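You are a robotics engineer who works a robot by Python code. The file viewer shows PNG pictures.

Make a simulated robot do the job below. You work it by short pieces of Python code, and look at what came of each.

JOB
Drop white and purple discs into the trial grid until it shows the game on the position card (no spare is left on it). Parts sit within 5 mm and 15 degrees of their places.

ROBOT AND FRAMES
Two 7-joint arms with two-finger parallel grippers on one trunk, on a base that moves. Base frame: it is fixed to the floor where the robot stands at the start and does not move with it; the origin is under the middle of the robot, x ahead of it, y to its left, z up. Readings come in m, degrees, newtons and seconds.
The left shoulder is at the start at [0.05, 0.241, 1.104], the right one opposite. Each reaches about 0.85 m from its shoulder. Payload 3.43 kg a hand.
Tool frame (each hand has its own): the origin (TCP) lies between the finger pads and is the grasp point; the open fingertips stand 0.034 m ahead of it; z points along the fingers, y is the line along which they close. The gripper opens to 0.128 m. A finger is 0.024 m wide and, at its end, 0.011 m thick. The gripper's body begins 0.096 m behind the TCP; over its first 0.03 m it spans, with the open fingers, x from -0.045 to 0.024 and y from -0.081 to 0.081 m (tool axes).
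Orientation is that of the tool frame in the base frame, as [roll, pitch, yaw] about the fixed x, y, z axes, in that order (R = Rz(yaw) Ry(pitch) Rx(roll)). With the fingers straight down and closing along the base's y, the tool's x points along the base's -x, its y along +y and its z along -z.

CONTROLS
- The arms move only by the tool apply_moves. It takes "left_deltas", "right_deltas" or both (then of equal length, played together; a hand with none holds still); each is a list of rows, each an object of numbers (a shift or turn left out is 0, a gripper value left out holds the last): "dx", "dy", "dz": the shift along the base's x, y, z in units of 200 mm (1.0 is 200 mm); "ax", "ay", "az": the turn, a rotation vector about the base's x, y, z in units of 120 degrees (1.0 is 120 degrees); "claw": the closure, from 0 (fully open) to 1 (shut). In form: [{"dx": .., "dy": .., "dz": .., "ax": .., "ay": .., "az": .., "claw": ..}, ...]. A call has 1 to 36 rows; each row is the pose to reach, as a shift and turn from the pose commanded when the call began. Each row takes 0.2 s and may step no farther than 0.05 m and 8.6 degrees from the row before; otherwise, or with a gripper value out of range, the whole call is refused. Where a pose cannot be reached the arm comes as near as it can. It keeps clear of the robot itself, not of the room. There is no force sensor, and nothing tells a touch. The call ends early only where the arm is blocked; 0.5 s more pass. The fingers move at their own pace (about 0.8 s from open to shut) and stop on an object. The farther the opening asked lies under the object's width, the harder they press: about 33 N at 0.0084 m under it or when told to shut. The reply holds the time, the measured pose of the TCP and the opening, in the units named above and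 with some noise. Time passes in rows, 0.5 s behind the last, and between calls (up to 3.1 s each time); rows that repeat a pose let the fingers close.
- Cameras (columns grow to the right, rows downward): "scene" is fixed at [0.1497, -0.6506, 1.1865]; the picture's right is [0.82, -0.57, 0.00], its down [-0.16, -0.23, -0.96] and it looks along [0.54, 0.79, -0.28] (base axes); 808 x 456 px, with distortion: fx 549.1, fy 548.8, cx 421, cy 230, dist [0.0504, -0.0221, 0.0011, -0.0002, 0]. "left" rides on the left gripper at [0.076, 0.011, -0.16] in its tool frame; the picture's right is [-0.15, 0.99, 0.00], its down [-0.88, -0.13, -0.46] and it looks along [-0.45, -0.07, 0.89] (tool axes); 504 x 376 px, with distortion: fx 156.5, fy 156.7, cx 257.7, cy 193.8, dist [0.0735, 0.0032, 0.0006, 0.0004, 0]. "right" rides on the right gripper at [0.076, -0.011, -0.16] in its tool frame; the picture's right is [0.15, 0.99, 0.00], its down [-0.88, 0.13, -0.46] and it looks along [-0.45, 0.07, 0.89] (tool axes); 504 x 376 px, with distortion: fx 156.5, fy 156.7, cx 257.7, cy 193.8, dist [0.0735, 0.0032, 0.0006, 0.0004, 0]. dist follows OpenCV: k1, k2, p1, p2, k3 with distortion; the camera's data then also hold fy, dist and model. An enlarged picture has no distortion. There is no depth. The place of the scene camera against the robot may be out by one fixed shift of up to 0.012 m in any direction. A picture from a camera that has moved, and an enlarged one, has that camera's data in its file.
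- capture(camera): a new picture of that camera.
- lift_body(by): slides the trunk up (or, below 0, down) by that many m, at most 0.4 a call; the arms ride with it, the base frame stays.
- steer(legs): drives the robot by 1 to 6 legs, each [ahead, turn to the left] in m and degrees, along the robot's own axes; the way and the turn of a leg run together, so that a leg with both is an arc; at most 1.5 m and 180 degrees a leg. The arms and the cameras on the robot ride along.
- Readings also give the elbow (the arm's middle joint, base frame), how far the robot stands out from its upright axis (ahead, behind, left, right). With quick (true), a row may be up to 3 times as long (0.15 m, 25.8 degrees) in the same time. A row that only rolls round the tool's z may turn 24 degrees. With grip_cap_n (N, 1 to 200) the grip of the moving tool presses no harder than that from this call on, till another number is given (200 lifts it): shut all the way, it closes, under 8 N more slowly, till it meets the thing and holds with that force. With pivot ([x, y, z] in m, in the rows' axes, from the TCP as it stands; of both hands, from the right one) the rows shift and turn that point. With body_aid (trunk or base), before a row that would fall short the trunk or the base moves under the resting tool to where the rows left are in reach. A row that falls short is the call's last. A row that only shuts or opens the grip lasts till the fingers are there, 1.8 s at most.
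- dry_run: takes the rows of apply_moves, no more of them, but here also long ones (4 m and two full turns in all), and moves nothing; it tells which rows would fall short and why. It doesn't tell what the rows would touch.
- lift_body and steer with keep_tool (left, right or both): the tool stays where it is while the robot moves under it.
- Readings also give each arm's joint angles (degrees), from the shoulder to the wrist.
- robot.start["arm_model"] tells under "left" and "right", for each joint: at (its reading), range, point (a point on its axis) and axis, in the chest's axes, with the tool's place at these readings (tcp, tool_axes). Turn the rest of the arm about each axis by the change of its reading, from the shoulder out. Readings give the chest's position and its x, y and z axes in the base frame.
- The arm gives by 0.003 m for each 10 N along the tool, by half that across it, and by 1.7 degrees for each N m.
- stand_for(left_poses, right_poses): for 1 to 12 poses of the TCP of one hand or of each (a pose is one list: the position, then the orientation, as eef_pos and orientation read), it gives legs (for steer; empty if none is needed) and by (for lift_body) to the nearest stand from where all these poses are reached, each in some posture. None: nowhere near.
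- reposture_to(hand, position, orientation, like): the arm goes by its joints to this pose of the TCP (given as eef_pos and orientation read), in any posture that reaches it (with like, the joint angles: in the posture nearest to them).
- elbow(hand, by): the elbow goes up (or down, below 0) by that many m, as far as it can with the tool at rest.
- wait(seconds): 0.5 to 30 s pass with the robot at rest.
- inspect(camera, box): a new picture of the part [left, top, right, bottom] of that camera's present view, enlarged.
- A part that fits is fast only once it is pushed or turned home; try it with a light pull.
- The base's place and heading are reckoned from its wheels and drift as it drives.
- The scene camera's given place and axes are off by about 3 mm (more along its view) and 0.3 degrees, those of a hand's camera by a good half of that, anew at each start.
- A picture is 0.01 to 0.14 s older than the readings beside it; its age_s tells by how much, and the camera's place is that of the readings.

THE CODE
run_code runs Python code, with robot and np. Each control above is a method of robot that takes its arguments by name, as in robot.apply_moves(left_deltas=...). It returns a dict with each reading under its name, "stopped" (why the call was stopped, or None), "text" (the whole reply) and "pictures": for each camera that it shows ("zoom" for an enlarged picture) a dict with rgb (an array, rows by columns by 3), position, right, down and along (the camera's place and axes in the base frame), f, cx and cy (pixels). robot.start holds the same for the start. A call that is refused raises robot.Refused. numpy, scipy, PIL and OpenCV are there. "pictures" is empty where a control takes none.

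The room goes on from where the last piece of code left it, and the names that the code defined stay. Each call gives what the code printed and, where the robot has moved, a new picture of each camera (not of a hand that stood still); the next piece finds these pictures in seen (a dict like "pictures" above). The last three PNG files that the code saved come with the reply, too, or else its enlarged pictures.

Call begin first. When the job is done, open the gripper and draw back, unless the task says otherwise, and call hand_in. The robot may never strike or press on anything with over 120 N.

Request:
begin()

```text
The code runs in /workdir/runs/start0.
clock: 0.0
left_eef_pos: [0.3406, 0.1506, 1.1665]
left_orientation: [-179.9, 0.0, -179.9]
left_width: 0.128
left_joint angles: [126.1, 35.4, -77.4, 99.1, -52.2, 115.2, -104.0]
left_elbow: [0.2619, 0.4027, 1.263]
right_eef_pos: [0.2962, -0.0712, 1.1028]
right_orientation: [180.0, 0.0, 179.9]
right_width: 0.1279
right_joint angles: [107.8, 21.3, -60.9, 110.4, -59.3, 115.2, -79.5]
right_elbow: [0.3299, -0.3353, 1.2056]
trunk travel left (down, up): [-0.275, 0.126]
robot x, y, heading: [0.0016, -0.0055, 0.0]
stands out: [0.392, 0.28, 0.471, 0.403]
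chest position: [-0.0002, 0.0002, 1.1039]
chest axes: [[1.0, 0.0, 0.0], [0.0, 1.0, 0.0], [0.0, 0.0, 1.0]]
at 0 s; pictures: scene, right, left
```

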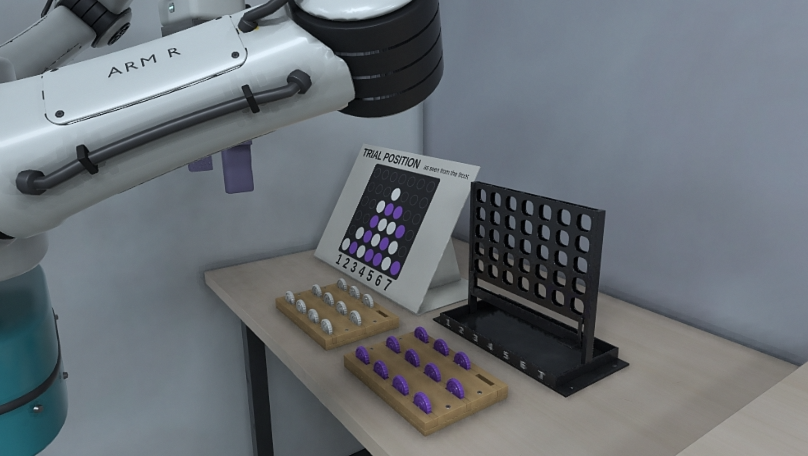

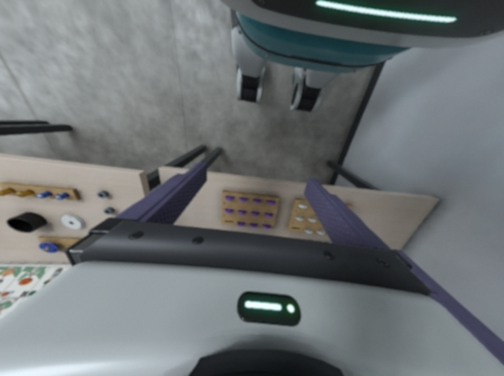

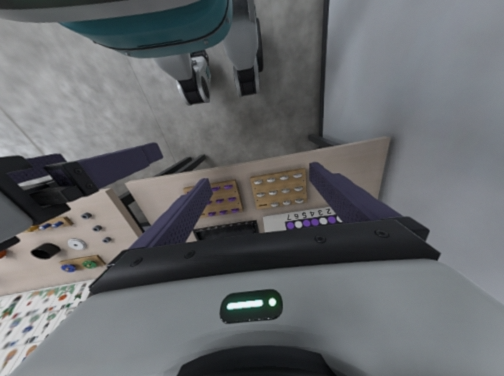

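```python
print(robot.start.keys())
for k,v in robot.start['pictures'].items():
    print(k,{a:b for a,b in v.items() if a!='rgb'})
print(robot.start['arm_model'])
r=robot.inspect(camera='scene',box=[300,135,490,320])
r=robot.inspect(camera='scene',box=[420,170,640,400])
r=robot.inspect(camera='scene',box=[265,265,520,445])
print(r['text'])
print({a:b for a,b in r['pictures']['zoom'].items() if a!='rgb'}, r['pictures']['zoom']['rgb'].shape)
```

```text
dict_keys(['stopped', 'text', 'clock', 'left_eef_pos', 'left_orientation', 'left_width', 'left_joint angles', 'left_elbow', 'right_eef_pos', 'right_orientation', 'right_width', 'right_joint angles', 'right_elbow', 'trunk travel left (down, up)', 'robot x, y, heading', 'stands out', 'chest position', 'chest axes', 'pictures', 'arm_model'])
scene {'position': array([ 0.1497, -0.6506,  1.1865]), 'right': array([ 0.8238, -0.5669,  0.    ]), 'down': array([-0.1586, -0.2305, -0.9601]), 'along': array([ 0.5442,  0.7909, -0.2798]), 'f': 549.1, 'cx': 421.0, 'cy': 230.0, 'fy': 548.8, 'dist': array([ 0.0504, -0.0221,  0.0011, -0.0002,  0.    ]), 'model': 'radial', 'age_s': 0.116}
right {'position': array([ 0.2206, -0.0812,  1.2638]), 'right': array([-0.1458,  0.9893,  0.001 ]), 'down': array([0.8806, 0.1293, 0.4559]), 'along': array([ 0.4509,  0.0673, -0.8901]), 'f': 156.5, 'cx': 257.7, 'cy': 193.8, 'fy': 156.7, 'dist': array([0.0735, 0.0032, 0.0006, 0.0004, 0.    ]), 'model': 'radial', 'age_s': 0.045}
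left {'position': array([0.2648, 0.1614, 1.326 ]), 'right': array([ 0.1443,  0.9895, -0.0026]), 'down': array([ 0.8805, -0.1272,  0.4567]), 'along': array([ 0.4516, -0.0681, -0.8896]), 'f': 156.5, 'cx': 257.7, 'cy': 193.8, 'fy': 156.7, 'dist': array([0.0735, 0.0032, 0.0006, 0.0004, 0.    ]), 'model': 'radial', 'age_s': 0.04}
{'left': {'at': [126.05, 35.4, -77.39, 99.08, -52.18, 115.16, -104.02], 'range': [[-66.0, 170.0], [-23.0, 147.0], [-147.0, 147.0], [2.0, 144.0], [-164.0, 164.0], [-115.0, 115.0], [-172.0, 172.0]], 'point': [[0.05, 0.1767, 0.0], [0.05, 0.2411, 0.0], [0.1113, 0.295, 0.0446], [0.2609, 0.4048, 0.1589], [0.2961, 0.3296, 0.211], [0.3411, 0.1507, 0.2981], [0.3411, 0.1506, 0.2431]], 'axis': [[0.0, -1.0, 0.0], [-0.5885, 0.0, 0.8085], [-0.659, -0.5793, -0.4797], [0.6765, -0.1779, -0.7146], [-0.2205, 0.8769, -0.4271], [0.9699, 0.2436, -0.0006], [0.0001, 0.0023, 1.0]], 'slides': [False, False, False, False, False, False, False], 'tcp': [0.3411, 0.1502, 0.0621], 'tool_axes': [[-1.0, -0.0015, 0.0001], [-0.0015, 1.0, -0.0023], [-0.0001, -0.0023, -1.0]]}, 'right': {'at': [107.8, 21.31, -60.89, 110.42, -59.27, 115.16, -79.46], 'range': [[-66.0, 170.0], [-23.0, 147.0], [-147.0, 147.0], [2.0, 144.0], [-164.0, 164.0], [-115.0, 115.0], [-172.0, 172.0]], 'point': [[0.05, -0.1768, 0.0], [0.05, -0.2412, 0.0], [0.1325, -0.2749, 0.0265], [0.328, -0.3375, 0.0995], [0.3298, -0.2532, 0.1496], [0.2961, -0.0718, 0.2365], [0.2961, -0.0717, 0.1815]], 'axis': [[0.0, -1.0, 0.0], [0.3058, 0.0, -0.9521], [0.887, -0.3634, 0.2849], [-0.4355, -0.4533, 0.7777], [-0.1656, 0.8896, 0.4257], [-0.9831, -0.183, -0.0001], [0.0, 0.0006, -1.0]], 'slides': [False, False, False, False, False, False, False], 'tcp': [0.2961, -0.0716, 0.0005], 'tool_axes': [[-1.0, -0.0001, 0.0], [-0.0001, 1.0, 0.0006], [0.0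, 0.0006, -1.0]]}}
2.55 times; it has an f, cx and cy of its own
{'position': array([ 0.1497, -0.6506,  1.1865]), 'right': array([ 0.8238, -0.5669,  0.    ]), 'down': array([-0.1586, -0.2305, -0.9601]), 'along': array([ 0.5442,  0.7909, -0.2798]), 'f': 1400.5, 'cx': 476.0, 'cy': -88.8, 'age_s': 0.116} (455, 808, 3)
at 0 s; pictures: 002_zoom.png, 003_zoom.png, 004_zoom.png
```

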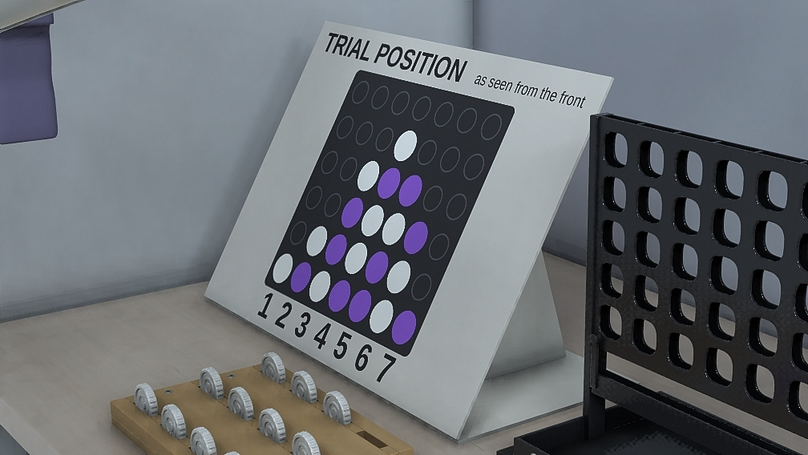

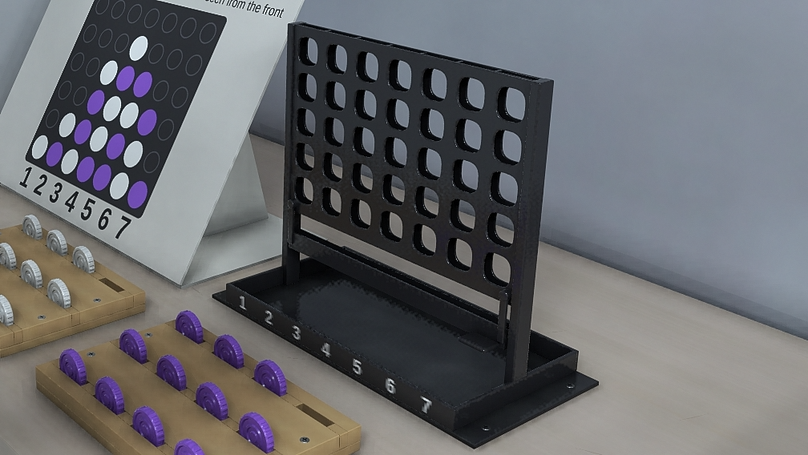

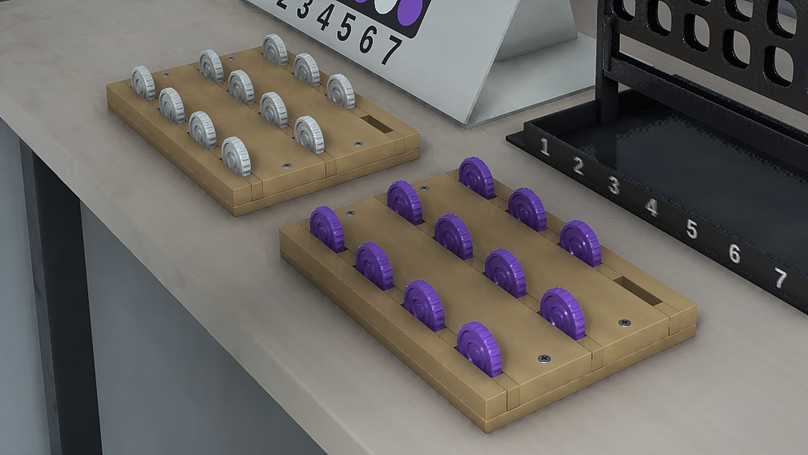

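```python
r1=robot.inspect(camera='scene',box=[325,155,450,300])
r2=robot.inspect(camera='scene',box=[455,170,620,290])
r3=robot.inspect(camera='scene',box=[440,260,640,400])
for r in (r1,r2,r3): print({a:b for a,b in r['pictures']['zoom'].items() if a in('f','cx','cy')}, r['pictures']['zoom']['rgb'].shape)
```

```text
{'f': 1724.9, 'cx': 508.8, 'cy': 235.5} (455, 808, 3)
{'f': 2084.0, 'cx': -36.0, 'cy': 227.7} (455, 808, 3)
{'f': 1793.8, 'cx': 17.9, 'cy': -97.2} (455, 808, 3)
at 0 s; pictures: 005_zoom.png, 006_zoom.png, 007_zoom.png
```

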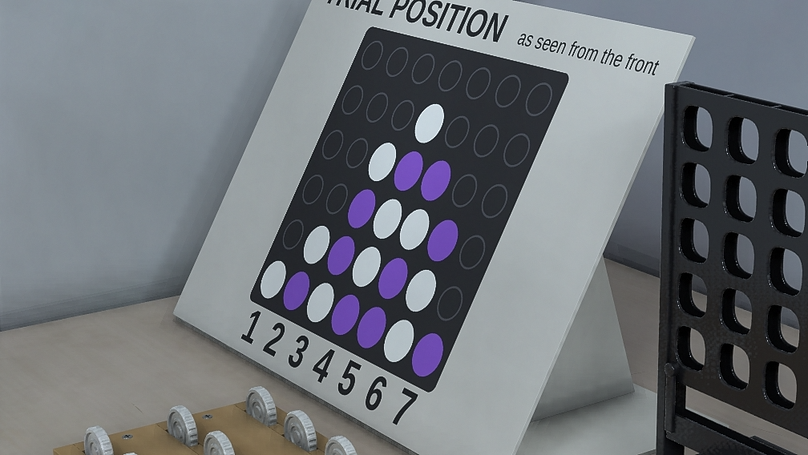

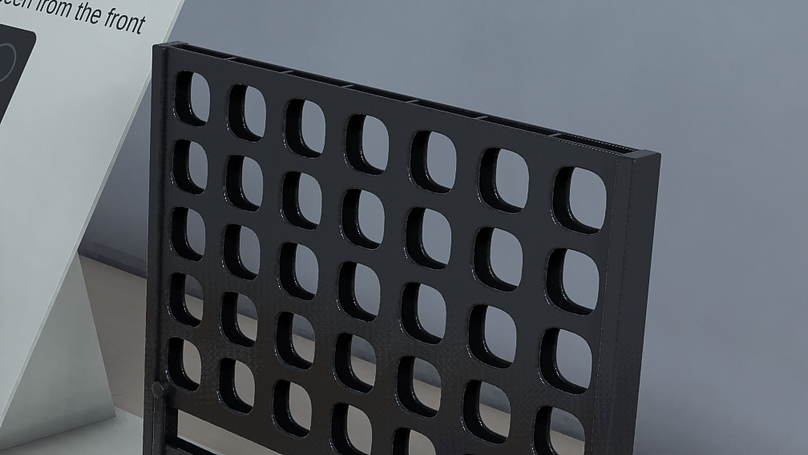

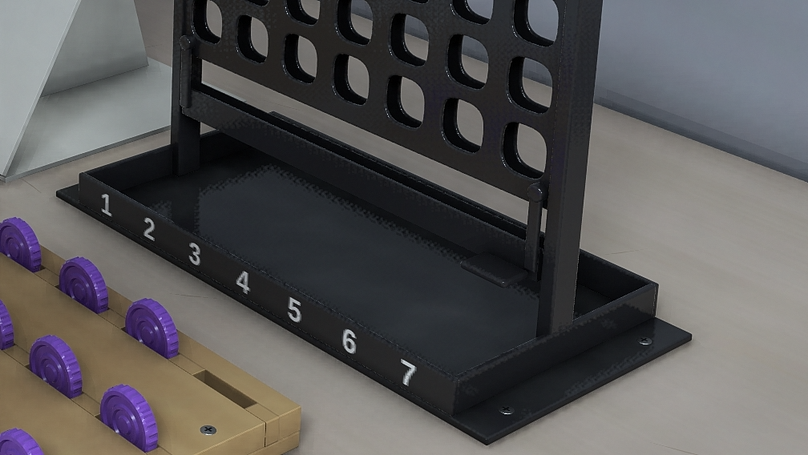

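```python
import cv2
from PIL import Image
from scipy.spatial.transform import Rotation as Rot
from scipy.optimize import least_squares
np.set_printoptions(precision=4,suppress=True,linewidth=160)
def Rcam(p):
    M=np.array([p['right'],p['down'],p['along']],float)
    U,S,Vt=np.linalg.svd(M); return U@Vt
def Kof(p): return np.array([[p['f'],0,p['cx']],[0,p.get('fy',p['f']),p['cy']],[0,0,1.]])
def ray(p,u,v):
    d=p.get('dist',None)
    if d is not None:
        x=cv2.undistortPointsIter(np.array([[[u,v]]],float),Kof(p),np.array(d,float),None,None,(cv2.TERM_CRITERIA_COUNT|cv2.TERM_CRITERIA_EPS,100,1e-9))[0,0]
    else: x=[(u-p['cx'])/p['f'],(v-p['cy'])/p['f']]
    w=Rcam(p).T@np.array([x[0],x[1],1.]); return np.array(p['position'],float),w/np.linalg.norm(w)
def proj(p,P):
    P=np.atleast_2d(P).astype(float)
    C=(P-np.array(p['position']))@Rcam(p).T
    d=p.get('dist',None)
    uv,_=cv2.projectPoints(C,np.zeros(3),np.zeros(3),Kof(p),np.array(d,float) if d is not None else None)
    return uv[:,0,:]
def tri(obs):
    A=np.zeros((3,3));b=np.zeros(3);rs=[]
    for p,u,v in obs:
        o,d=ray(p,u,v);M=np.eye(3)-np.outer(d,d);A+=M;b+=M@o;rs.append((o,M))
    X=np.linalg.solve(A,b); return X,[float(np.linalg.norm(M@(X-o))) for o,M in rs]
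def onz(p,u,v,z):
    o,d=ray(p,u,v); return o+d*(z-o[2])/d[2]
def zoom(cam,box):
    return robot.inspect(camera=cam,box=[int(b) for b in box])['pictures']['zoom']
def save(img,name): Image.fromarray(np.asarray(img).astype(np.uint8)).save(name)
zs=zoom('scene',[265,265,520,445])
zl=zoom('left',[190,160,320,240])
zr=zoom('right',[210,170,330,250])
for z in (zl,zr): print({a:b for a,b in z.items() if a!='rgb'},z['rgb'].shape)
```

```text
{'position': array([0.2648, 0.1614, 1.326 ]), 'right': array([ 0.1443,  0.9895, -0.0026]), 'down': array([ 0.8805, -0.1272,  0.4567]), 'along': array([ 0.4516, -0.0681, -0.8896]), 'f': 614.4, 'cx': 262.2, 'cy': 164.3, 'age_s': 0.04} (376, 504, 3)
{'position': array([ 0.2206, -0.0812,  1.2638]), 'right': array([-0.1458,  0.9893,  0.001 ]), 'down': array([0.8806, 0.1293, 0.4559]), 'along': array([ 0.4509,  0.0673, -0.8901]), 'f': 665.6, 'cx': 201.3, 'cy': 120.4, 'age_s': 0.045} (376, 504, 3)
at 0 s; pictures: 008_zoom.png, 009_zoom.png, 010_zoom.png
```

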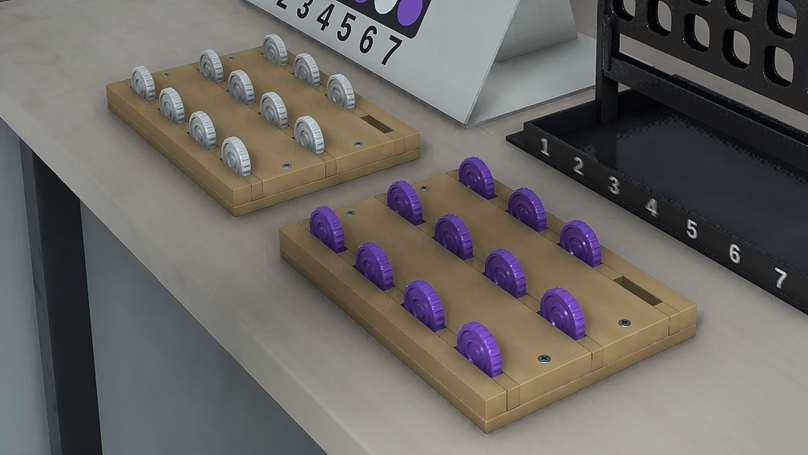

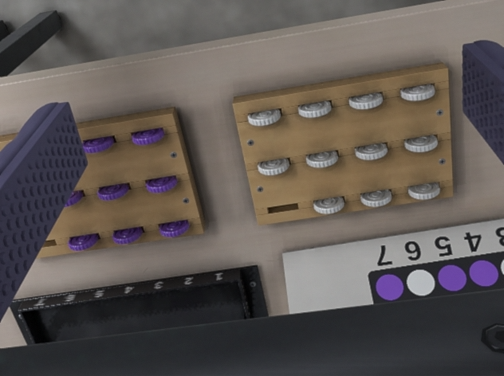

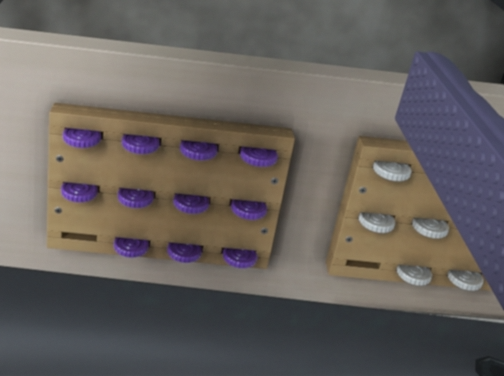

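```python
pts={
'ps1':[(zs,544,358),(zr,59,159)],
'ps2':[(zs,624,322),(zr,58,211)],
'ps3':[(zs,351,213),(zr,274,181),(zl,174,155)],
'ps4':[(zs,425,187),(zr,264,231),(zl,186,200)],
'ws1':[(zs,287,166),(zr,362,190),(zl,251,143)],
'ws2':[(zs,358,143),(zr,349,239),(zl,260,189)],
'ws3':[(zs,167,73),(zl,439,112)],
'pA':[(zs,475,323),(zr,81,142)],
'pB':[(zs,324,207),(zr,259,161),(zl,147,139)],
'pC':[(zs,473,157),(zr,239,263),(zl,175,233)],
'wA':[(zs,232,137),(zr,392,176),(zl,264,121)],
'wB':[(zs,140,66),(zl,418,95)],
'wC':[(zs,272,34),(zl,425,194)],
}
for k,v in pts.items(): print(k,*tri(v))
S0=robot.start['pictures']['scene']
for uv in [(205,272),(440,322),(566,397),(630,363)]:
    print(uv,[onz(S0,*uv,z) for z in (0.73,0.75)])
```

```text
ps1 [ 0.5278 -0.1599  0.769 ] [0.0015623006418604799, 0.0015623006418605326]
ps2 [ 0.5823 -0.1582  0.769 ] [0.0016119651380183874, 0.0016119651380184469]
ps3 [0.5246 0.0302 0.7667] [0.0013343678548149989, 0.0024109424396098512, 0.001429279012257549]
ps4 [0.5787 0.0316 0.7673] [0.0019655318139669515, 0.0024583854197892754, 0.0013835063252081296]
ws1 [0.5221 0.1097 0.7667] [0.0010579469014434266, 0.0023743030497430473, 0.0015987309728937068]
ws2 [0.5759 0.111  0.7677] [0.0014846319173003482, 0.0024241183502382246, 0.001326073110416299]
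ws3 [0.5159 0.2975 0.7698] [0.000713447291583748, 0.0007134472915838093]
pA [ 0.4979 -0.14    0.7889] [0.002583819092812221, 0.0025838190928123015]
pB [0.4954 0.0112 0.7867] [0.0026223404364505865, 0.003793925606866562, 0.0025866616460578865]
pC [0.6048 0.0146 0.7866] [0.002990643809443912, 0.005326412527152283, 0.0035451721550169538]
wA [0.4917 0.1255 0.7884] [0.0022129239712312264, 0.0045450458234844735, 0.003080182649369453]
wB [0.4864 0.2734 0.7908] [0.0005805487806075918, 0.0005805487806075575]
wC [0.5947 0.2772 0.7902] [0.0012196692827116786, 0.0012196692827117239]
(205, 272) [array([0.4225, 0.6374, 0.73  ]), array([0.4105, 0.581 , 0.75  ])]
(440, 322) [array([0.7158, 0.1089, 0.73  ]), array([0.691 , 0.0756, 0.75  ])]
(566, 397) [array([ 0.7207, -0.1914,  0.73  ]), array([ 0.6956, -0.2115,  0.75  ])]
(630, 363) [array([ 0.8808, -0.1835,  0.73  ]), array([ 0.8487, -0.204 ,  0.75  ])]
at 0 s; pictures: none, as the robot has not moved
```

```python
import time
for yaw in (90,-90):
    P=[[0.77,0.05,1.06,180,0,yaw],[0.77,-0.16,1.06,180,0,yaw],[0.498,-0.14,0.81,180,0,yaw],[0.605,0.015,0.81,180,0,yaw],[0.49,0.275,0.81,180,0,yaw],[0.595,0.277,0.81,180,0,yaw],[0.595,0.277,1.0,180,0,yaw]]
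    for h in ('left_poses','right_poses'):
        try:
            r=robot.stand_for(**{h:P}); print(yaw,h,r['text'])
        except Exception as e: print(e)
a=zoom('left',[90,0,400,220]); b=zoom('right',[120,0,430,220])
```

```text
90 left_poses legs: [[0.0, -33.7], [0.2704, 0.0], [0.0, 18.7]]
by: 0.1
90 right_poses legs: [[0.0, 33.7], [0.2704, 0.0], [0.0, -18.7]]
by: 0.1
-90 left_poses legs: [[0.0, -33.7], [0.2704, 0.0], [0.0, 18.7]]
by: 0.1
-90 right_poses legs: [[0.0, 33.7], [0.2704, 0.0], [0.0, -18.7]]
by: 0.1
at 0 s; pictures: scene, 015_zoom.png, 016_zoom.png
```

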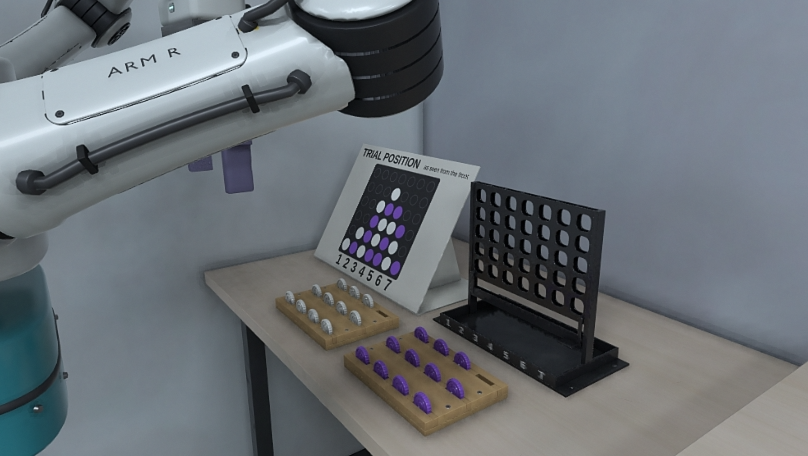

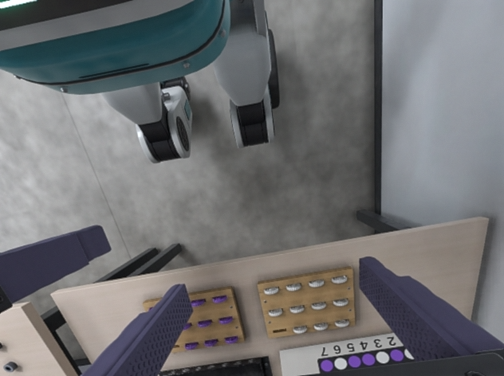

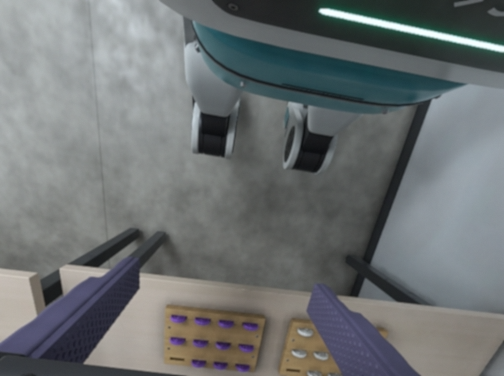

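```python
print('leg L',tri([(a,365,215),(b,350,260)]))
print('leg R',tri([(a,178,246),(b,162,235)]))
print('knee L',tri([(a,254,146),(b,310,172)]),'knee R',tri([(a,168,161),(b,211,156)]))
print('wall',onz(a,376,100,0),onz(b,395,190,0),onz(a,382,100,0.08))
print('table corners',tri([(a,490,217),(S0,205,272)]),tri([(a,51,292),(b,61,267)]))
print('trunk front',[onz(a,130,88,z) for z in (0.8,0.85,0.9)])
AM=robot.start['arm_model']
def fk(h,q):
    m=AM[h];T=np.eye(4);pts=[]
    for i in range(7):
        ax=np.array(m['axis'][i]);ax=ax/np.linalg.norm(ax);p=np.array(m['point'][i])
        pts.append(T[:3,:3]@p+T[:3,3])
        R=Rot.from_rotvec(ax*np.radians(q[i]-m['at'][i])).as_matrix()
        Ti=np.eye(4);Ti[:3,:3]=R;Ti[:3,3]=p-R@p;T=T@Ti
    return T[:3,:3]@np.array(m['tcp'])+T[:3,3],T[:3,:3]@np.array(m['tool_axes']).T,np.array(pts)
def rpy(o): return Rot.from_euler('xyz',o,degrees=True).as_matrix()
def ik(h,p,R,q0=None,w=0.0003):
    m=AM[h];rg=np.array(m['range']);mid=rg.mean(1);half=(rg[:,1]-rg[:,0])/2
    q0=np.clip(np.array(m['at'] if q0 is None else q0,float),rg[:,0]+1,rg[:,1]-1)
    def f(q):
        P,RR,_=fk(h,q)
        return np.r_[P-p,0.2*Rot.from_matrix(RR@R.T).as_rotvec(),w*((q-mid)/half)**3*10]
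    s=least_squares(f,q0,bounds=(rg[:,0],rg[:,1]),max_nfev=200)
    return s.x,np.linalg.norm(s.fun[:6])
def test(h,base,cz,poses,yaw):
    Rb=rpy([0,0,base[2]]);c=np.array([base[0],base[1],cz])
    for P in poses:
        q,e=ik(h,Rb.T@(np.array(P)-c),Rb.T@rpy([180,0,yaw]))
        print(P,np.round(q),round(e,4),'elbow',np.round(Rb@fk(h,q)[2][3]+c,2))
PP=[[0.77,0.05,1.06],[0.77,-0.16,1.06],[0.498,-0.14,0.81],[0.605,0.015,0.81],[0.498,-0.14,1.0],[0.49,0.275,0.81],[0.595,0.277,0.81],[0.595,0.277,1.0]]
test('right',[0.225,0.1,15],1.2,PP,90)
test('right',[0.24,0.0,0],1.2,PP,90)
test('left',[0.24,0.0,0],1.2,PP,-90)
```

```text
leg L (array([ 0.5159,  0.586 , -0.0671]), [0.0005910052388421065, 0.0005910052388421293])
leg R (array([ 0.5185, -0.3394, -0.0119]), [0.0013699054900074752, 0.0013699054900074062])
knee L (array([0.1935, 0.1257, 0.4918]), [0.004762923227678988, 0.004762923227678965]) knee R (array([ 0.1911, -0.1289,  0.4311]), [0.0030719787714022615, 0.0030719787714022415])
wall [0.0761 0.6028 0.    ] [0.1818 0.6351 0.    ] [0.0907 0.598  0.08  ]
table corners (array([0.4106, 0.5882, 0.7474]), [0.001433734465511506, 0.0014337344655116016]) (array([ 0.4372, -0.3861,  0.7374]), [0.0015511406702708682, 0.0015511406702708374])
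trunk front [array([ 0.1205, -0.0363,  0.8   ]), array([ 0.1342, -0.0175,  0.85  ]), array([0.1479, 0.0013, 0.9   ])]
[0.77, 0.05, 1.06] [ 111.   35. -105.   85.  -72.   89.  -27.] 0.0 elbow [ 0.62 -0.21  1.29]
[0.77, -0.16, 1.06] [ 112.   65. -102.   94.  -80.   98.  -47.] 0.0 elbow [ 0.54 -0.35  1.25]
[0.498, -0.14, 0.81] [  14.   85.  -58.  144. -130.   70.  -10.] 0.0016 elbow [ 0.44 -0.41  1.16]
[0.605, 0.015, 0.81] [  70.   48.  -98.  120. -114.   77.    1.] 0.0 elbow [ 0.59 -0.28  1.12]
[0.498, -0.14, 1.0] [ 10. 109.  -7. 144. -68.  80. -27.] 0.0392 elbow [ 0.41 -0.4   1.3 ]
[0.49, 0.275, 0.81] [  74.   -6. -104.   92. -107.   79.   27.] 0.0 elbow [0.61 0.   1.11]
[0.595, 0.277, 0.81] [  75.   -2. -101.   78. -102.   77.    8.] 0.0 elbow [ 0.62 -0.01  1.12]
[0.595, 0.277, 1.0] [ 105.   -1. -100.   85.  -74.   81.    9.] 0.0 elbow [ 0.62 -0.02  1.28]
[0.77, 0.05, 1.06] [ 106.   -6. -100.   50.  -70.   91.  -34.] 0.0001 elbow [ 0.58 -0.19  1.28]
[0.77, -0.16, 1.06] [ 110.   28. -105.   79.  -72.   89.  -42.] 0.0 elbow [ 0.56 -0.37  1.29]
[0.498, -0.14, 0.81] [  68.   42. -105.  133. -123.   81.    6.] 0.0001 elbow [ 0.51 -0.43  1.11]
[0.605, 0.015, 0.81] [  77.   10. -104.   97. -105.   76.    1.] 0.0 elbow [ 0.59 -0.27  1.13]
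[0.498, -0.14, 1.0] [ 110.   43. -100.  143.  -78.   81.    8.] 0.0001 elbow [ 0.52 -0.44  1.28]
[0.49, 0.275, 0.81] [  52.  -23.  -90.   74. -128.   84.    6.] 0.0497 elbow [ 0.51 -0.1   1.03]
[0.595, 0.277, 0.81] [  62.  -23.  -90.   61. -119.   75.   -6.] 0.0545 elbow [ 0.53 -0.1   1.07]
[0.595, 0.277, 1.0] [ 96. -23. -90.  66. -85.  79.  -1.] 0.0513 elbow [ 0.57 -0.1   1.23]
[0.77, 0.05, 1.06] [ 109.   12. -103.   69.  -69.   88.  -35.] 0.0 elbow [0.58 0.28 1.3 ]
[0.77, -0.16, 1.06] [102. -23. -90.  32. -81.  91. -35.] 0.0234 elbow [0.56 0.1  1.26]
[0.498, -0.14, 0.81] [  70.  -14. -103.   90. -110.   82.   17.] 0.0001 elbow [0.57 0.15 1.09]
[0.605, 0.015, 0.81] [  77.   15. -105.  101. -106.   75.   -0.] 0.0 elbow [0.59 0.3  1.13]
[0.498, -0.14, 1.0] [108. -14. -95.  97. -73.  79.  18.] 0.0001 elbow [0.57 0.15 1.29]
[0.49, 0.275, 0.81] [  43.   74.  -80.  138. -125.   76.  -23.] 0.0001 elbow [0.36 0.53 1.13]
[0.595, 0.277, 0.81] [  62.   64.  -89.  119. -113.   76.  -32.] 0.0 elbow [0.43 0.51 1.13]
[0.595, 0.277, 1.0] [103.  68. -97. 127. -83.  91. -32.] 0.0 elbow [0.42 0.52 1.23]
at 0 s; pictures: none, as the robot has not moved
```

```python
r=robot.lift_body(by=0.08); print(r['text'])
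r=robot.steer(legs=[[0,-17],[0.20,0],[0,17]]); print(r['text'])
```

```text
clock: 1.5
left_eef_pos: [0.3414, 0.1501, 1.2445]
left_orientation: [-179.8, 0.0, -179.9]
left_width: 0.128
left_joint angles: [125.9, 35.5, -77.4, 99.2, -52.2, 115.1, -104.0]
left_elbow: [0.2612, 0.4031, 1.3418]
right_eef_pos: [0.2968, -0.072, 1.184]
right_orientation: [179.9, 0.0, 179.9]
right_width: 0.1279
right_joint angles: [107.7, 21.4, -60.9, 110.5, -59.3, 115.1, -79.5]
right_elbow: [0.3265, -0.3376, 1.2829]
trunk travel left (down, up): [-0.355, 0.046]
robot x, y, heading: [0.0016, -0.0055, 0.0]
stands out: [0.393, 0.28, 0.471, 0.403]
chest position: [-0.0006, 0.0006, 1.1851]
chest axes: [[1.0, 0.0, -0.0002], [0.0, 1.0, -0.0001], [0.0002, 0.0001, 1.0]]
clock: 5.4
left_eef_pos: [0.5343, 0.0886, 1.2462]
left_orientation: [-179.9, 0.0, 179.7]
left_width: 0.128
left_joint angles: [126.0, 35.3, -77.3, 99.0, -52.3, 115.3, -104.0]
left_elbow: [0.4569, 0.3428, 1.342]
right_eef_pos: [0.4871, -0.1329, 1.1845]
right_orientation: [-180.0, 0.0, 179.7]
right_width: 0.1279
right_joint angles: [107.8, 21.3, -60.9, 110.4, -59.3, 115.2, -79.5]
right_elbow: [0.5184, -0.4002, 1.2809]
trunk travel left (down, up): [-0.355, 0.046]
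robot x, y, heading: [0.1926, -0.061, -0.2]
stands out: [0.393, 0.28, 0.471, 0.403]
chest position: [0.1917, -0.0594, 1.1847]
chest axes: [[1.0, -0.0062, -0.0001], [0.0062, 1.0, -0.0002], [0.0001, 0.0002, 1.0]]
at 5 s; pictures: scene, right, left
```

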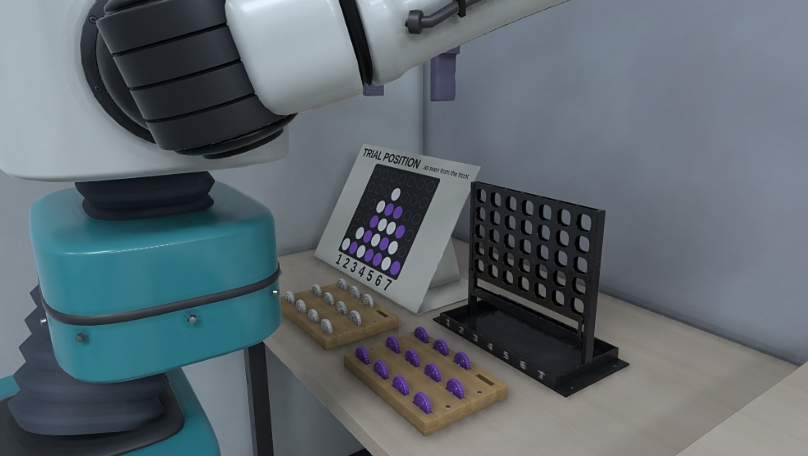

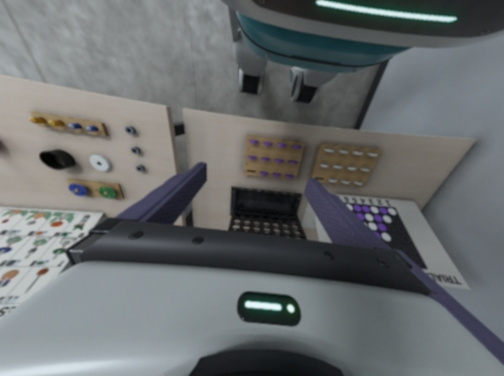

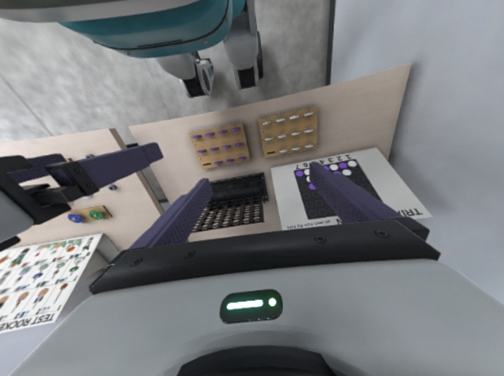

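```python
gs=zoom('scene',[455,170,620,290])
gl=zoom('left',[185,165,285,240])
gr=zoom('right',[220,175,320,250])
```

```text
at 5 s; pictures: 021_zoom.png, 022_zoom.png, 023_zoom.png
```

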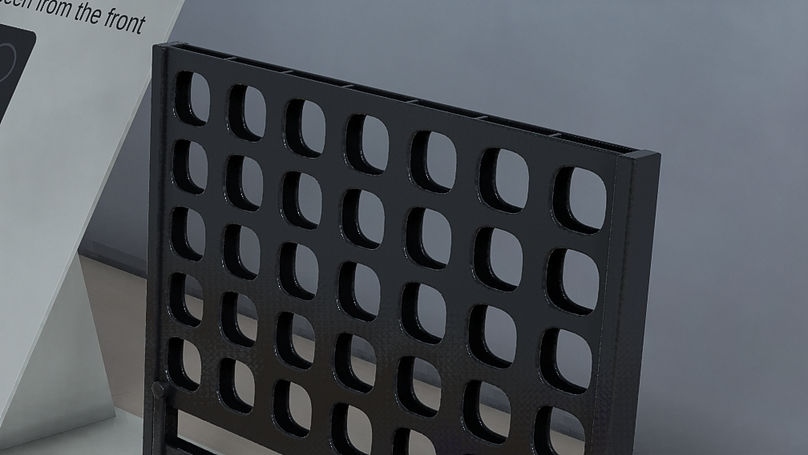

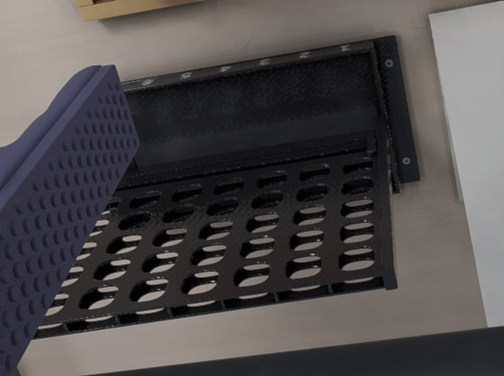

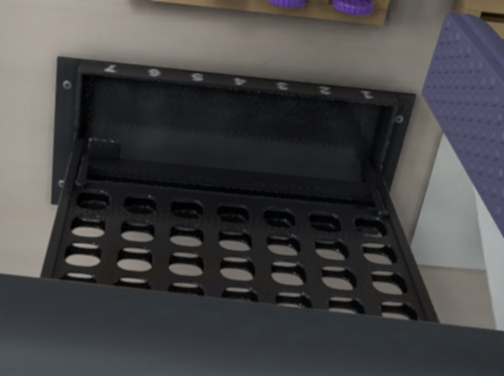

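```python
X,e=tri([(gs,177,41),(gl,398,289)]);print('far back corner',X,e)
X2,e=tri([(gs,153,45),(gl,395,269)]);print('far front corner',X2,e)
print('near front',onz(gs,635,158,X[2]),'near back',onz(gs,661,153,X[2]))
print('screw',tri([(gl,389,64),(gr,400,119)]))
print(onz(gl,389,64,0.752),onz(gl,406,160,0.752),onz(gr,400,119,0.752),onz(gr,67,85,0.752),onz(gr,61,184,0.752))
print(onz(r3['pictures']['zoom'],506,411,0.752),onz(r3['pictures']['zoom'],645,341,0.752))
test('right',[0.24,-0.06,0],1.185,[[0.77,0.01,1.03],[0.77,0.01,1.08],[0.77,-0.16,1.03],[0.498,-0.14,0.81],[0.498,-0.14,1.08],[0.605,0.015,0.81]],90)
test('left',[0.24,-0.06,0],1.185,[[0.77,-0.125,1.03],[0.77,-0.125,1.08],[0.77,0.05,1.03],[0.49,0.125,0.81],[0.49,0.175,1.08],[0.49,0.275,0.81]],-90)
```

```text
far back corner [0.7689 0.0747 1.0003] [0.0007227764566316242, 0.0007227764566315655]
far front corner [0.7541 0.0746 0.9999] [0.0002665614009693614, 0.00026656140096926046]
near front [ 0.7621 -0.1875  1.0003] near back [ 0.776  -0.1881  1.0003]
screw (array([0.717 , 0.0828, 0.7398]), [0.002079335793551919, 0.0020793357935520824])
[0.7144 0.0826 0.752 ] [0.8121 0.0852 0.752 ] [0.7087 0.0784 0.752 ] [ 0.716  -0.2042  0.752 ] [ 0.8148 -0.2027  0.752 ]
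[ 0.7194 -0.2007  0.752 ] [ 0.82   -0.1974  0.752 ]
[0.77, 0.01, 1.03] [103. -10. -99.  46. -73.  91. -35.] 0.0001 elbow [ 0.58 -0.23  1.25]
[0.77, 0.01, 1.08] [109. -13. -99.  40. -68.  96. -38.] 0.0001 elbow [ 0.57 -0.21  1.28]
[0.77, -0.16, 1.03] [ 108.   20. -104.   76.  -72.   87.  -37.] 0.0 elbow [ 0.57 -0.39  1.27]
[0.498, -0.14, 0.81] [  77.   27. -109.  129. -116.   79.   17.] 0.0001 elbow [ 0.57 -0.43  1.11]
[0.498, -0.14, 1.08] [124.  30. -92. 130. -57.  83.   8.] 0.0 elbow [ 0.52 -0.44  1.34]
[0.605, 0.015, 0.81] [  78.   -1. -103.   88. -102.   77.    1.] 0.0 elbow [ 0.59 -0.28  1.12]
[0.77, -0.125, 1.03] [104.  -9. -99.  47. -73.  91. -34.] 0.0001 elbow [0.58 0.11 1.25]
[0.77, -0.125, 1.08] [109. -11. -99.  42. -68.  95. -37.] 0.0001 elbow [0.57 0.1  1.28]
[0.77, 0.05, 1.03] [ 108.   21. -104.   76.  -72.   87.  -38.] 0.0 elbow [0.57 0.28 1.27]
[0.49, 0.125, 0.81] [  65.   54. -100.  139. -123.   82.   -1.] 0.0001 elbow [0.47 0.42 1.1 ]
[0.49, 0.175, 1.08] [124.  67. -91. 141. -58.  98. -13.] 0.0001 elbow [0.41 0.46 1.26]
[0.49, 0.275, 0.81] [  23.   87.  -57.  137. -118.   70.  -36.] 0.0001 elbow [0.31 0.49 1.16]
at 5 s; pictures: none, as the robot has not moved
```

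```python
r=robot.steer(legs=[[0.042,0.2]]); print(r['text'])
state=r
CMD={}
def Rdown(h,extra=0): return rpy([180,0,(90 if h=='right' else -90)+extra])
def rows_to(p0,R0,wps,step=0.04,astep=7.0):
    # wps: list of (p,R,claw or None)
    rows=[];pc,Rc=np.array(p0,float),R0
    for p,R,c in wps:
        p=np.array(p,float);R=Rc if R is None else R
        rv=Rot.from_matrix(R@Rc.T).as_rotvec()
        n=max(1,int(np.ceil(np.linalg.norm(p-pc)/step-1e-6)),int(np.ceil(np.degrees(np.linalg.norm(rv))/astep-1e-6)))
        for i in range(1,n+1):
            pi=pc+(p-pc)*i/n;Ri=Rot.from_rotvec(rv*i/n).as_matrix()@Rc
            d=(pi-p0)/0.2;a=np.degrees(Rot.from_matrix(Ri@R0.T).as_rotvec())/120
            row=dict(dx=float(d[0]),dy=float(d[1]),dz=float(d[2]),ax=float(a[0]),ay=float(a[1]),az=float(a[2]))
            if c is not None: row['claw']=float(c)
            rows.append(row)
        pc,Rc=p,R
    return rows,pc,Rc
for h in ('left','right'): CMD[h]=(np.array(r[h+'_eef_pos']),rpy(r[h+'_orientation']))
rows,_,_=rows_to(*CMD['right'],[([0.56,-0.24,1.12],Rdown('right'),None)])
print(robot.dry_run(right_deltas=rows)['text'])
rows,_,_=rows_to(*CMD['left'],[([0.56,0.2,1.12],Rdown('left'),None)])
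print(robot.dry_run(left_deltas=rows)['text'])
```

```text
clock: 6.5
left_eef_pos: [0.5755, 0.0891, 1.2455]
left_orientation: [-179.9, -0.1, 179.8]
left_width: 0.128
left_joint angles: [126.0, 35.3, -77.3, 99.0, -52.3, 115.3, -104.0]
left_elbow: [0.4956, 0.3421, 1.3424]
right_eef_pos: [0.5303, -0.1327, 1.1842]
right_orientation: [-180.0, 0.0, 179.8]
right_width: 0.1279
right_joint angles: [107.8, 21.3, -60.9, 110.4, -59.3, 115.2, -79.5]
right_elbow: [0.56, -0.3965, 1.2844]
trunk travel left (down, up): [-0.355, 0.046]
robot x, y, heading: [0.233, -0.0585, -0.4]
stands out: [0.393, 0.28, 0.47, 0.403]
chest position: [0.2353, -0.0586, 1.1836]
chest axes: [[1.0, -0.0037, -0.0009], [0.0037, 1.0, 0.0], [0.0009, 0.0, 1.0]]
every row is in reach
every row is in reach
at 7 s; pictures: scene, right, left
```

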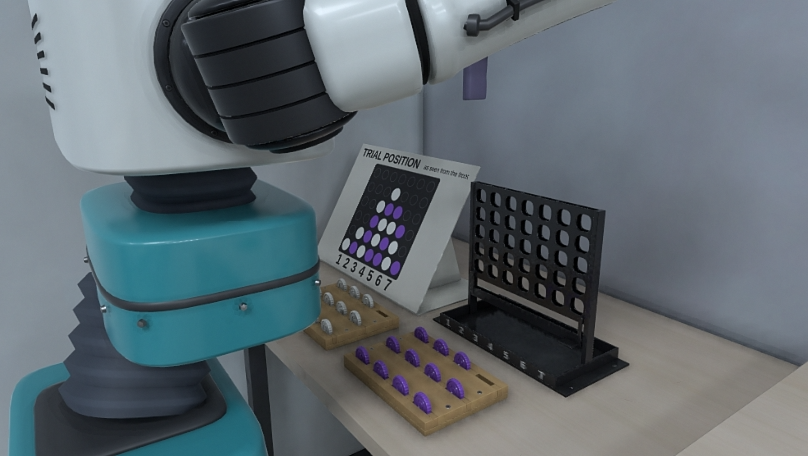

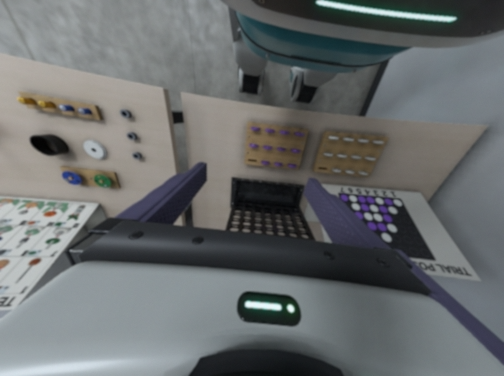

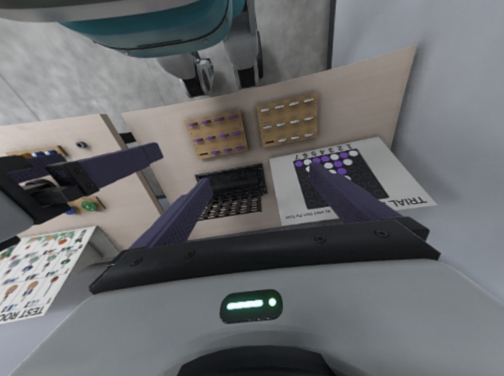

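```python
LOG=[]
def mv(h,wps,step=0.04,astep=7.0,hold=0,verbose=True,**kw):
    global state
    rows,pc,Rc=rows_to(*CMD[h],wps,step,astep)
    rows=rows+[rows[-1]]*hold
    assert len(rows)<=36,len(rows)
    r=robot.apply_moves(**{h+'_deltas':rows},**kw);state=r
    CMD[h]=(pc,Rc)
    e=np.array(r[h+'_eef_pos'])-pc;ea=np.degrees(Rot.from_matrix(rpy(r[h+'_orientation'])@Rc.T).as_rotvec())
    LOG.append((h,pc,Rc,e,ea))
    if verbose or r['stopped']: print(h,'cmd',pc,'err mm',np.round(e*1000,1),'deg',np.round(ea,2),'w',r[h+'_width'],'chest',r['chest position'],'stopped',r['stopped'])
    if r['stopped']: raise RuntimeError(r['text'])
    return r
rs=[robot.wait(seconds=0.5) for i in range(6)]
for h in ('left','right'):
    P=np.array([x[h+'_eef_pos'] for x in rs]);O=Rot.from_euler('xyz',[x[h+'_orientation'] for x in rs],degrees=True)
    print(h,P.mean(0),P.std(0)*1000,O.mean().as_euler('xyz',degrees=True))
    CMD[h]=(P.mean(0),O.mean().as_matrix())
r=mv('right',[([0.58,-0.25,1.10],Rdown('right'),0.75)])
r=mv('left',[([0.58,0.22,1.10],Rdown('left'),0.75)])
print(r['text'])
```

```text
left [0.5741 0.088  1.2456] [0. 0. 0.] [-179.9   -0.1  179.8]
right [ 0.5289 -0.1317  1.1844] [0. 0. 0.] [180.    0.  179.8]
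right cmd [ 0.58 -0.25  1.1 ] err mm [-0.5 -0.4  0. ] deg [ 0.   0.  -0.1] w 0.0316 chest [0.2325, -0.0593, 1.1818] stopped None
left cmd [0.58 0.22 1.1 ] err mm [0.6 0.5 1.3] deg [-0.1 -0.   0.3] w 0.0317 chest [0.233, -0.0589, 1.1838] stopped None
clock: 15.7
left_eef_pos: [0.5806, 0.2205, 1.1013]
left_orientation: [-180.0, -0.1, -89.7]
left_width: 0.0317
left_joint angles: [135.5, 64.4, -111.4, 120.8, -63.5, 97.7, -34.9]
left_elbow: [0.3956, 0.4537, 1.2876]
right_eef_pos: [0.5801, -0.2522, 1.0995]
right_orientation: [180.0, 0.0, 90.1]
right_width: 0.0316
right_joint angles: [121.1, 49.9, -94.9, 120.5, -63.1, 96.2, -19.1]
right_elbow: [0.4679, -0.5262, 1.2938]
left joints allow a turn about the tool's z of: [140.0, -210.0]
trunk travel left (down, up): [-0.355, 0.046]
robot x, y, heading: [0.2332, -0.0585, -0.4]
stands out: [0.413, 0.28, 0.58, 0.526]
chest position: [0.233, -0.0589, 1.1838]
chest axes: [[1.0, -0.0036, 0.0], [0.0036, 1.0, 0.0], [0.0, 0.0, 1.0]]
at 16 s; pictures: scene, right, left
```

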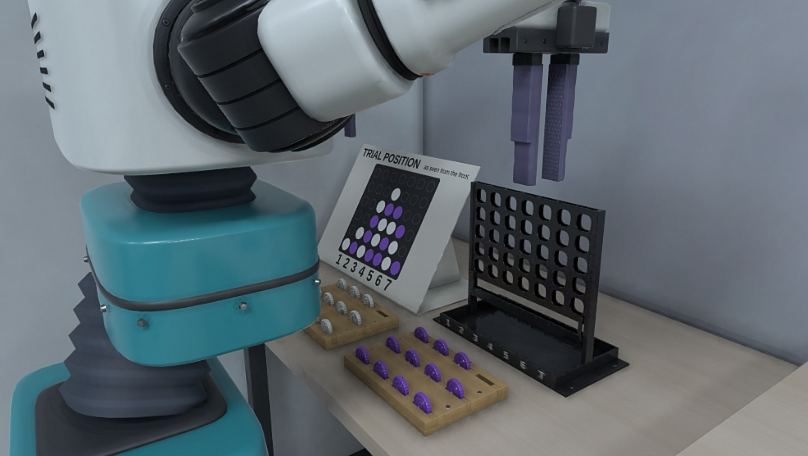

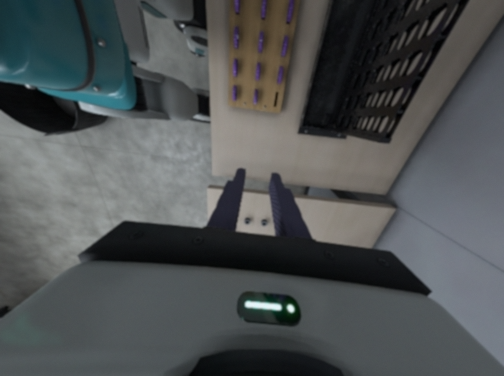

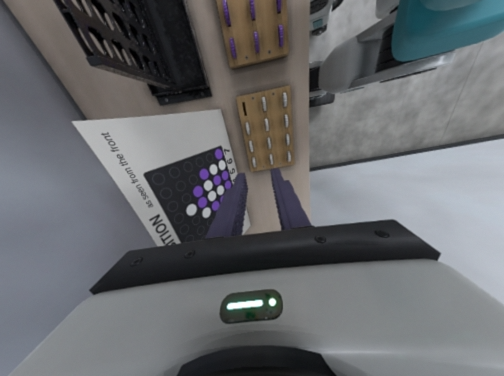

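```python
cardz=zoom('left',[130,130,250,255])
r=mv('right',[([0.766,-0.12,1.08],None,None)])
z1=zoom('right',[190,60,330,200])
z2=zoom('right',[215,130,299,200])
print(z2['f'])
```

```text
right cmd [ 0.766 -0.12   1.08 ] err mm [-0.2 -1.2  0.2] deg [-0.   0.1  0.1] w 0.0316 chest [0.2326, -0.0596, 1.1829] stopped None
851.6
at 18 s; pictures: scene, right, 037_zoom.png, 039_zoom.png, 040_zoom.png
```

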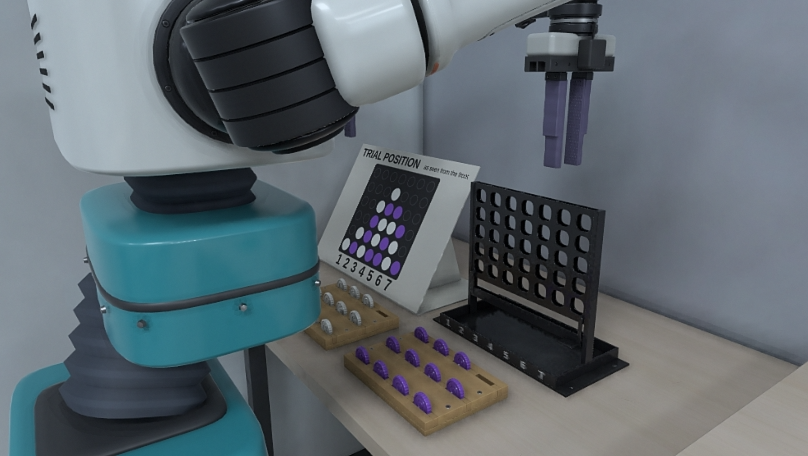

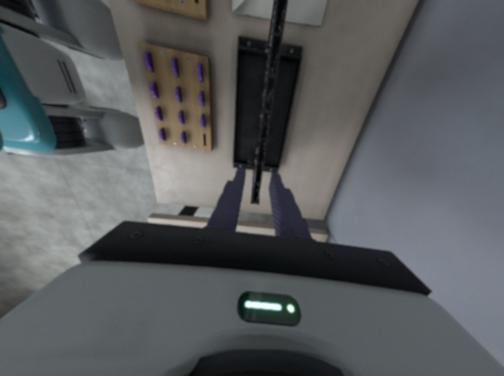

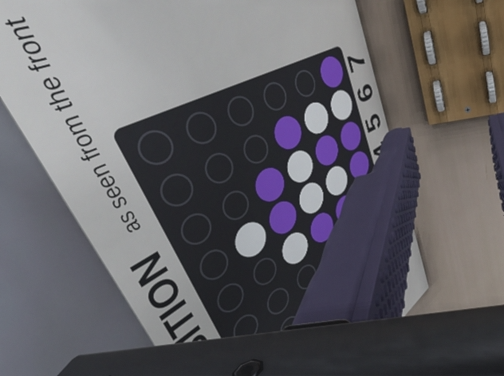

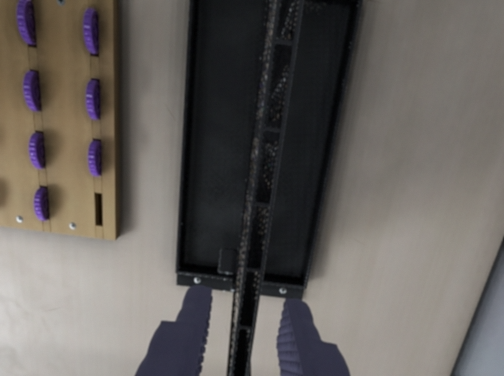

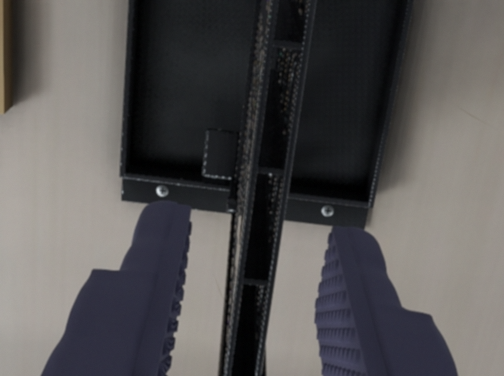

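```python
from PIL import ImageDraw
CAMT={'right':(np.array([0.076,-0.011,-0.16]),),'left':(np.array([0.076,0.011,-0.16]),)}
# nominal hand-eye from readings
HE={}
for h in ('left','right'):
    Ts=[];Rs=[]
    for st in (robot.start,):
        p=st['pictures'][h];Rt=rpy(st[h+'_orientation'])
        print(h,Rt.T@(p['position']-np.array(st[h+'_eef_pos'])),'\n',Rcam(p)@Rt)
        HE[h]=[Rt.T@(p['position']-np.array(st[h+'_eef_pos'])),Rcam(p)@Rt]
p=z2;Rt=rpy(state['right_orientation']);print(Rt.T@(p['position']-np.array(state['right_eef_pos'])),Rcam(p)@Rt)
def gam(img,g=0.5,k=1.0): return np.clip(255*(np.asarray(img)/255.*k)**g,0,255).astype(np.uint8)
def ortho(p,z,xr,yr,res=0.0002):
    # image: columns = -y (left to right), rows = -x (top = far)
    ys=np.arange(yr[1],yr[0],-res);xs=np.arange(xr[1],xr[0],-res)
    X,Y=np.meshgrid(xs,ys,indexing='ij');P=np.stack([X,Y,np.full_like(X,z)],-1).reshape(-1,3)
    C=(P-np.array(p['position']))@Rcam(p).T
    if p.get('dist') is None: uv=C[:,:2]/C[:,2:]*p['f']+[p['cx'],p['cy']]
    else: uv=proj(p,P)
    uv=uv.reshape(X.shape+(2,)).astype(np.float32)
    return cv2.remap(np.ascontiguousarray(p['rgb']),uv[...,0],uv[...,1],cv2.INTER_CUBIC)
def ticks(img,xr,yr,res,st=0.01):
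    im=Image.fromarray(img);d=ImageDraw.Draw(im)
    for y in np.arange(np.ceil(yr[0]/st)*st,yr[1],st):
        c=(yr[1]-y)/res;d.line([(c,0),(c,6)],fill=(255,255,0));d.text((c-10,7),'%d'%round(y*1000),fill=(255,255,0))
    for x in np.arange(np.ceil(xr[0]/st)*st,xr[1],st):
        c=(xr[1]-x)/res;d.line([(0,c),(6,c)],fill=(255,255,0));d.text((8,c-5),'%d'%round(x*1000),fill=(255,255,0))
    return np.array(im)
zz=[zoom('right',[270-42-(v-50)*0.1,v-31,270+42-(v-50)*0.1,v+31]) for v in (31,85,135,185)]
xr=(0.745,0.785);yr=(-0.2,0.04)
save(np.vstack([ticks(gam(ortho(z,1.0,xr,yr),0.5,2),xr,yr,0.0002) for z in zz]),'o.png')
save(np.vstack([np.hstack([gam(z['rgb'],0.5,2) for z in zz[:2]]),np.hstack([gam(z['rgb'],0.5,2) for z in zz[2:]])]),'o2.png')
```

```text
left [ 0.0758  0.0107 -0.1595] 
 [[-0.146   0.9893  0.0008]
 [-0.8803 -0.1295 -0.4565]
 [-0.4515 -0.0674  0.8897]]
right [ 0.0756 -0.0101 -0.161 ] 
 [[ 0.1475  0.9891 -0.001 ]
 [-0.8804  0.1308 -0.4559]
 [-0.4508  0.0681  0.89  ]]
[ 0.0764 -0.0112 -0.1597] [[ 0.1462  0.9892  0.0012]
 [-0.8801  0.1306 -0.4565]
 [-0.4518  0.0657  0.8897]]
at 18 s; pictures: o.png, o2.png
```

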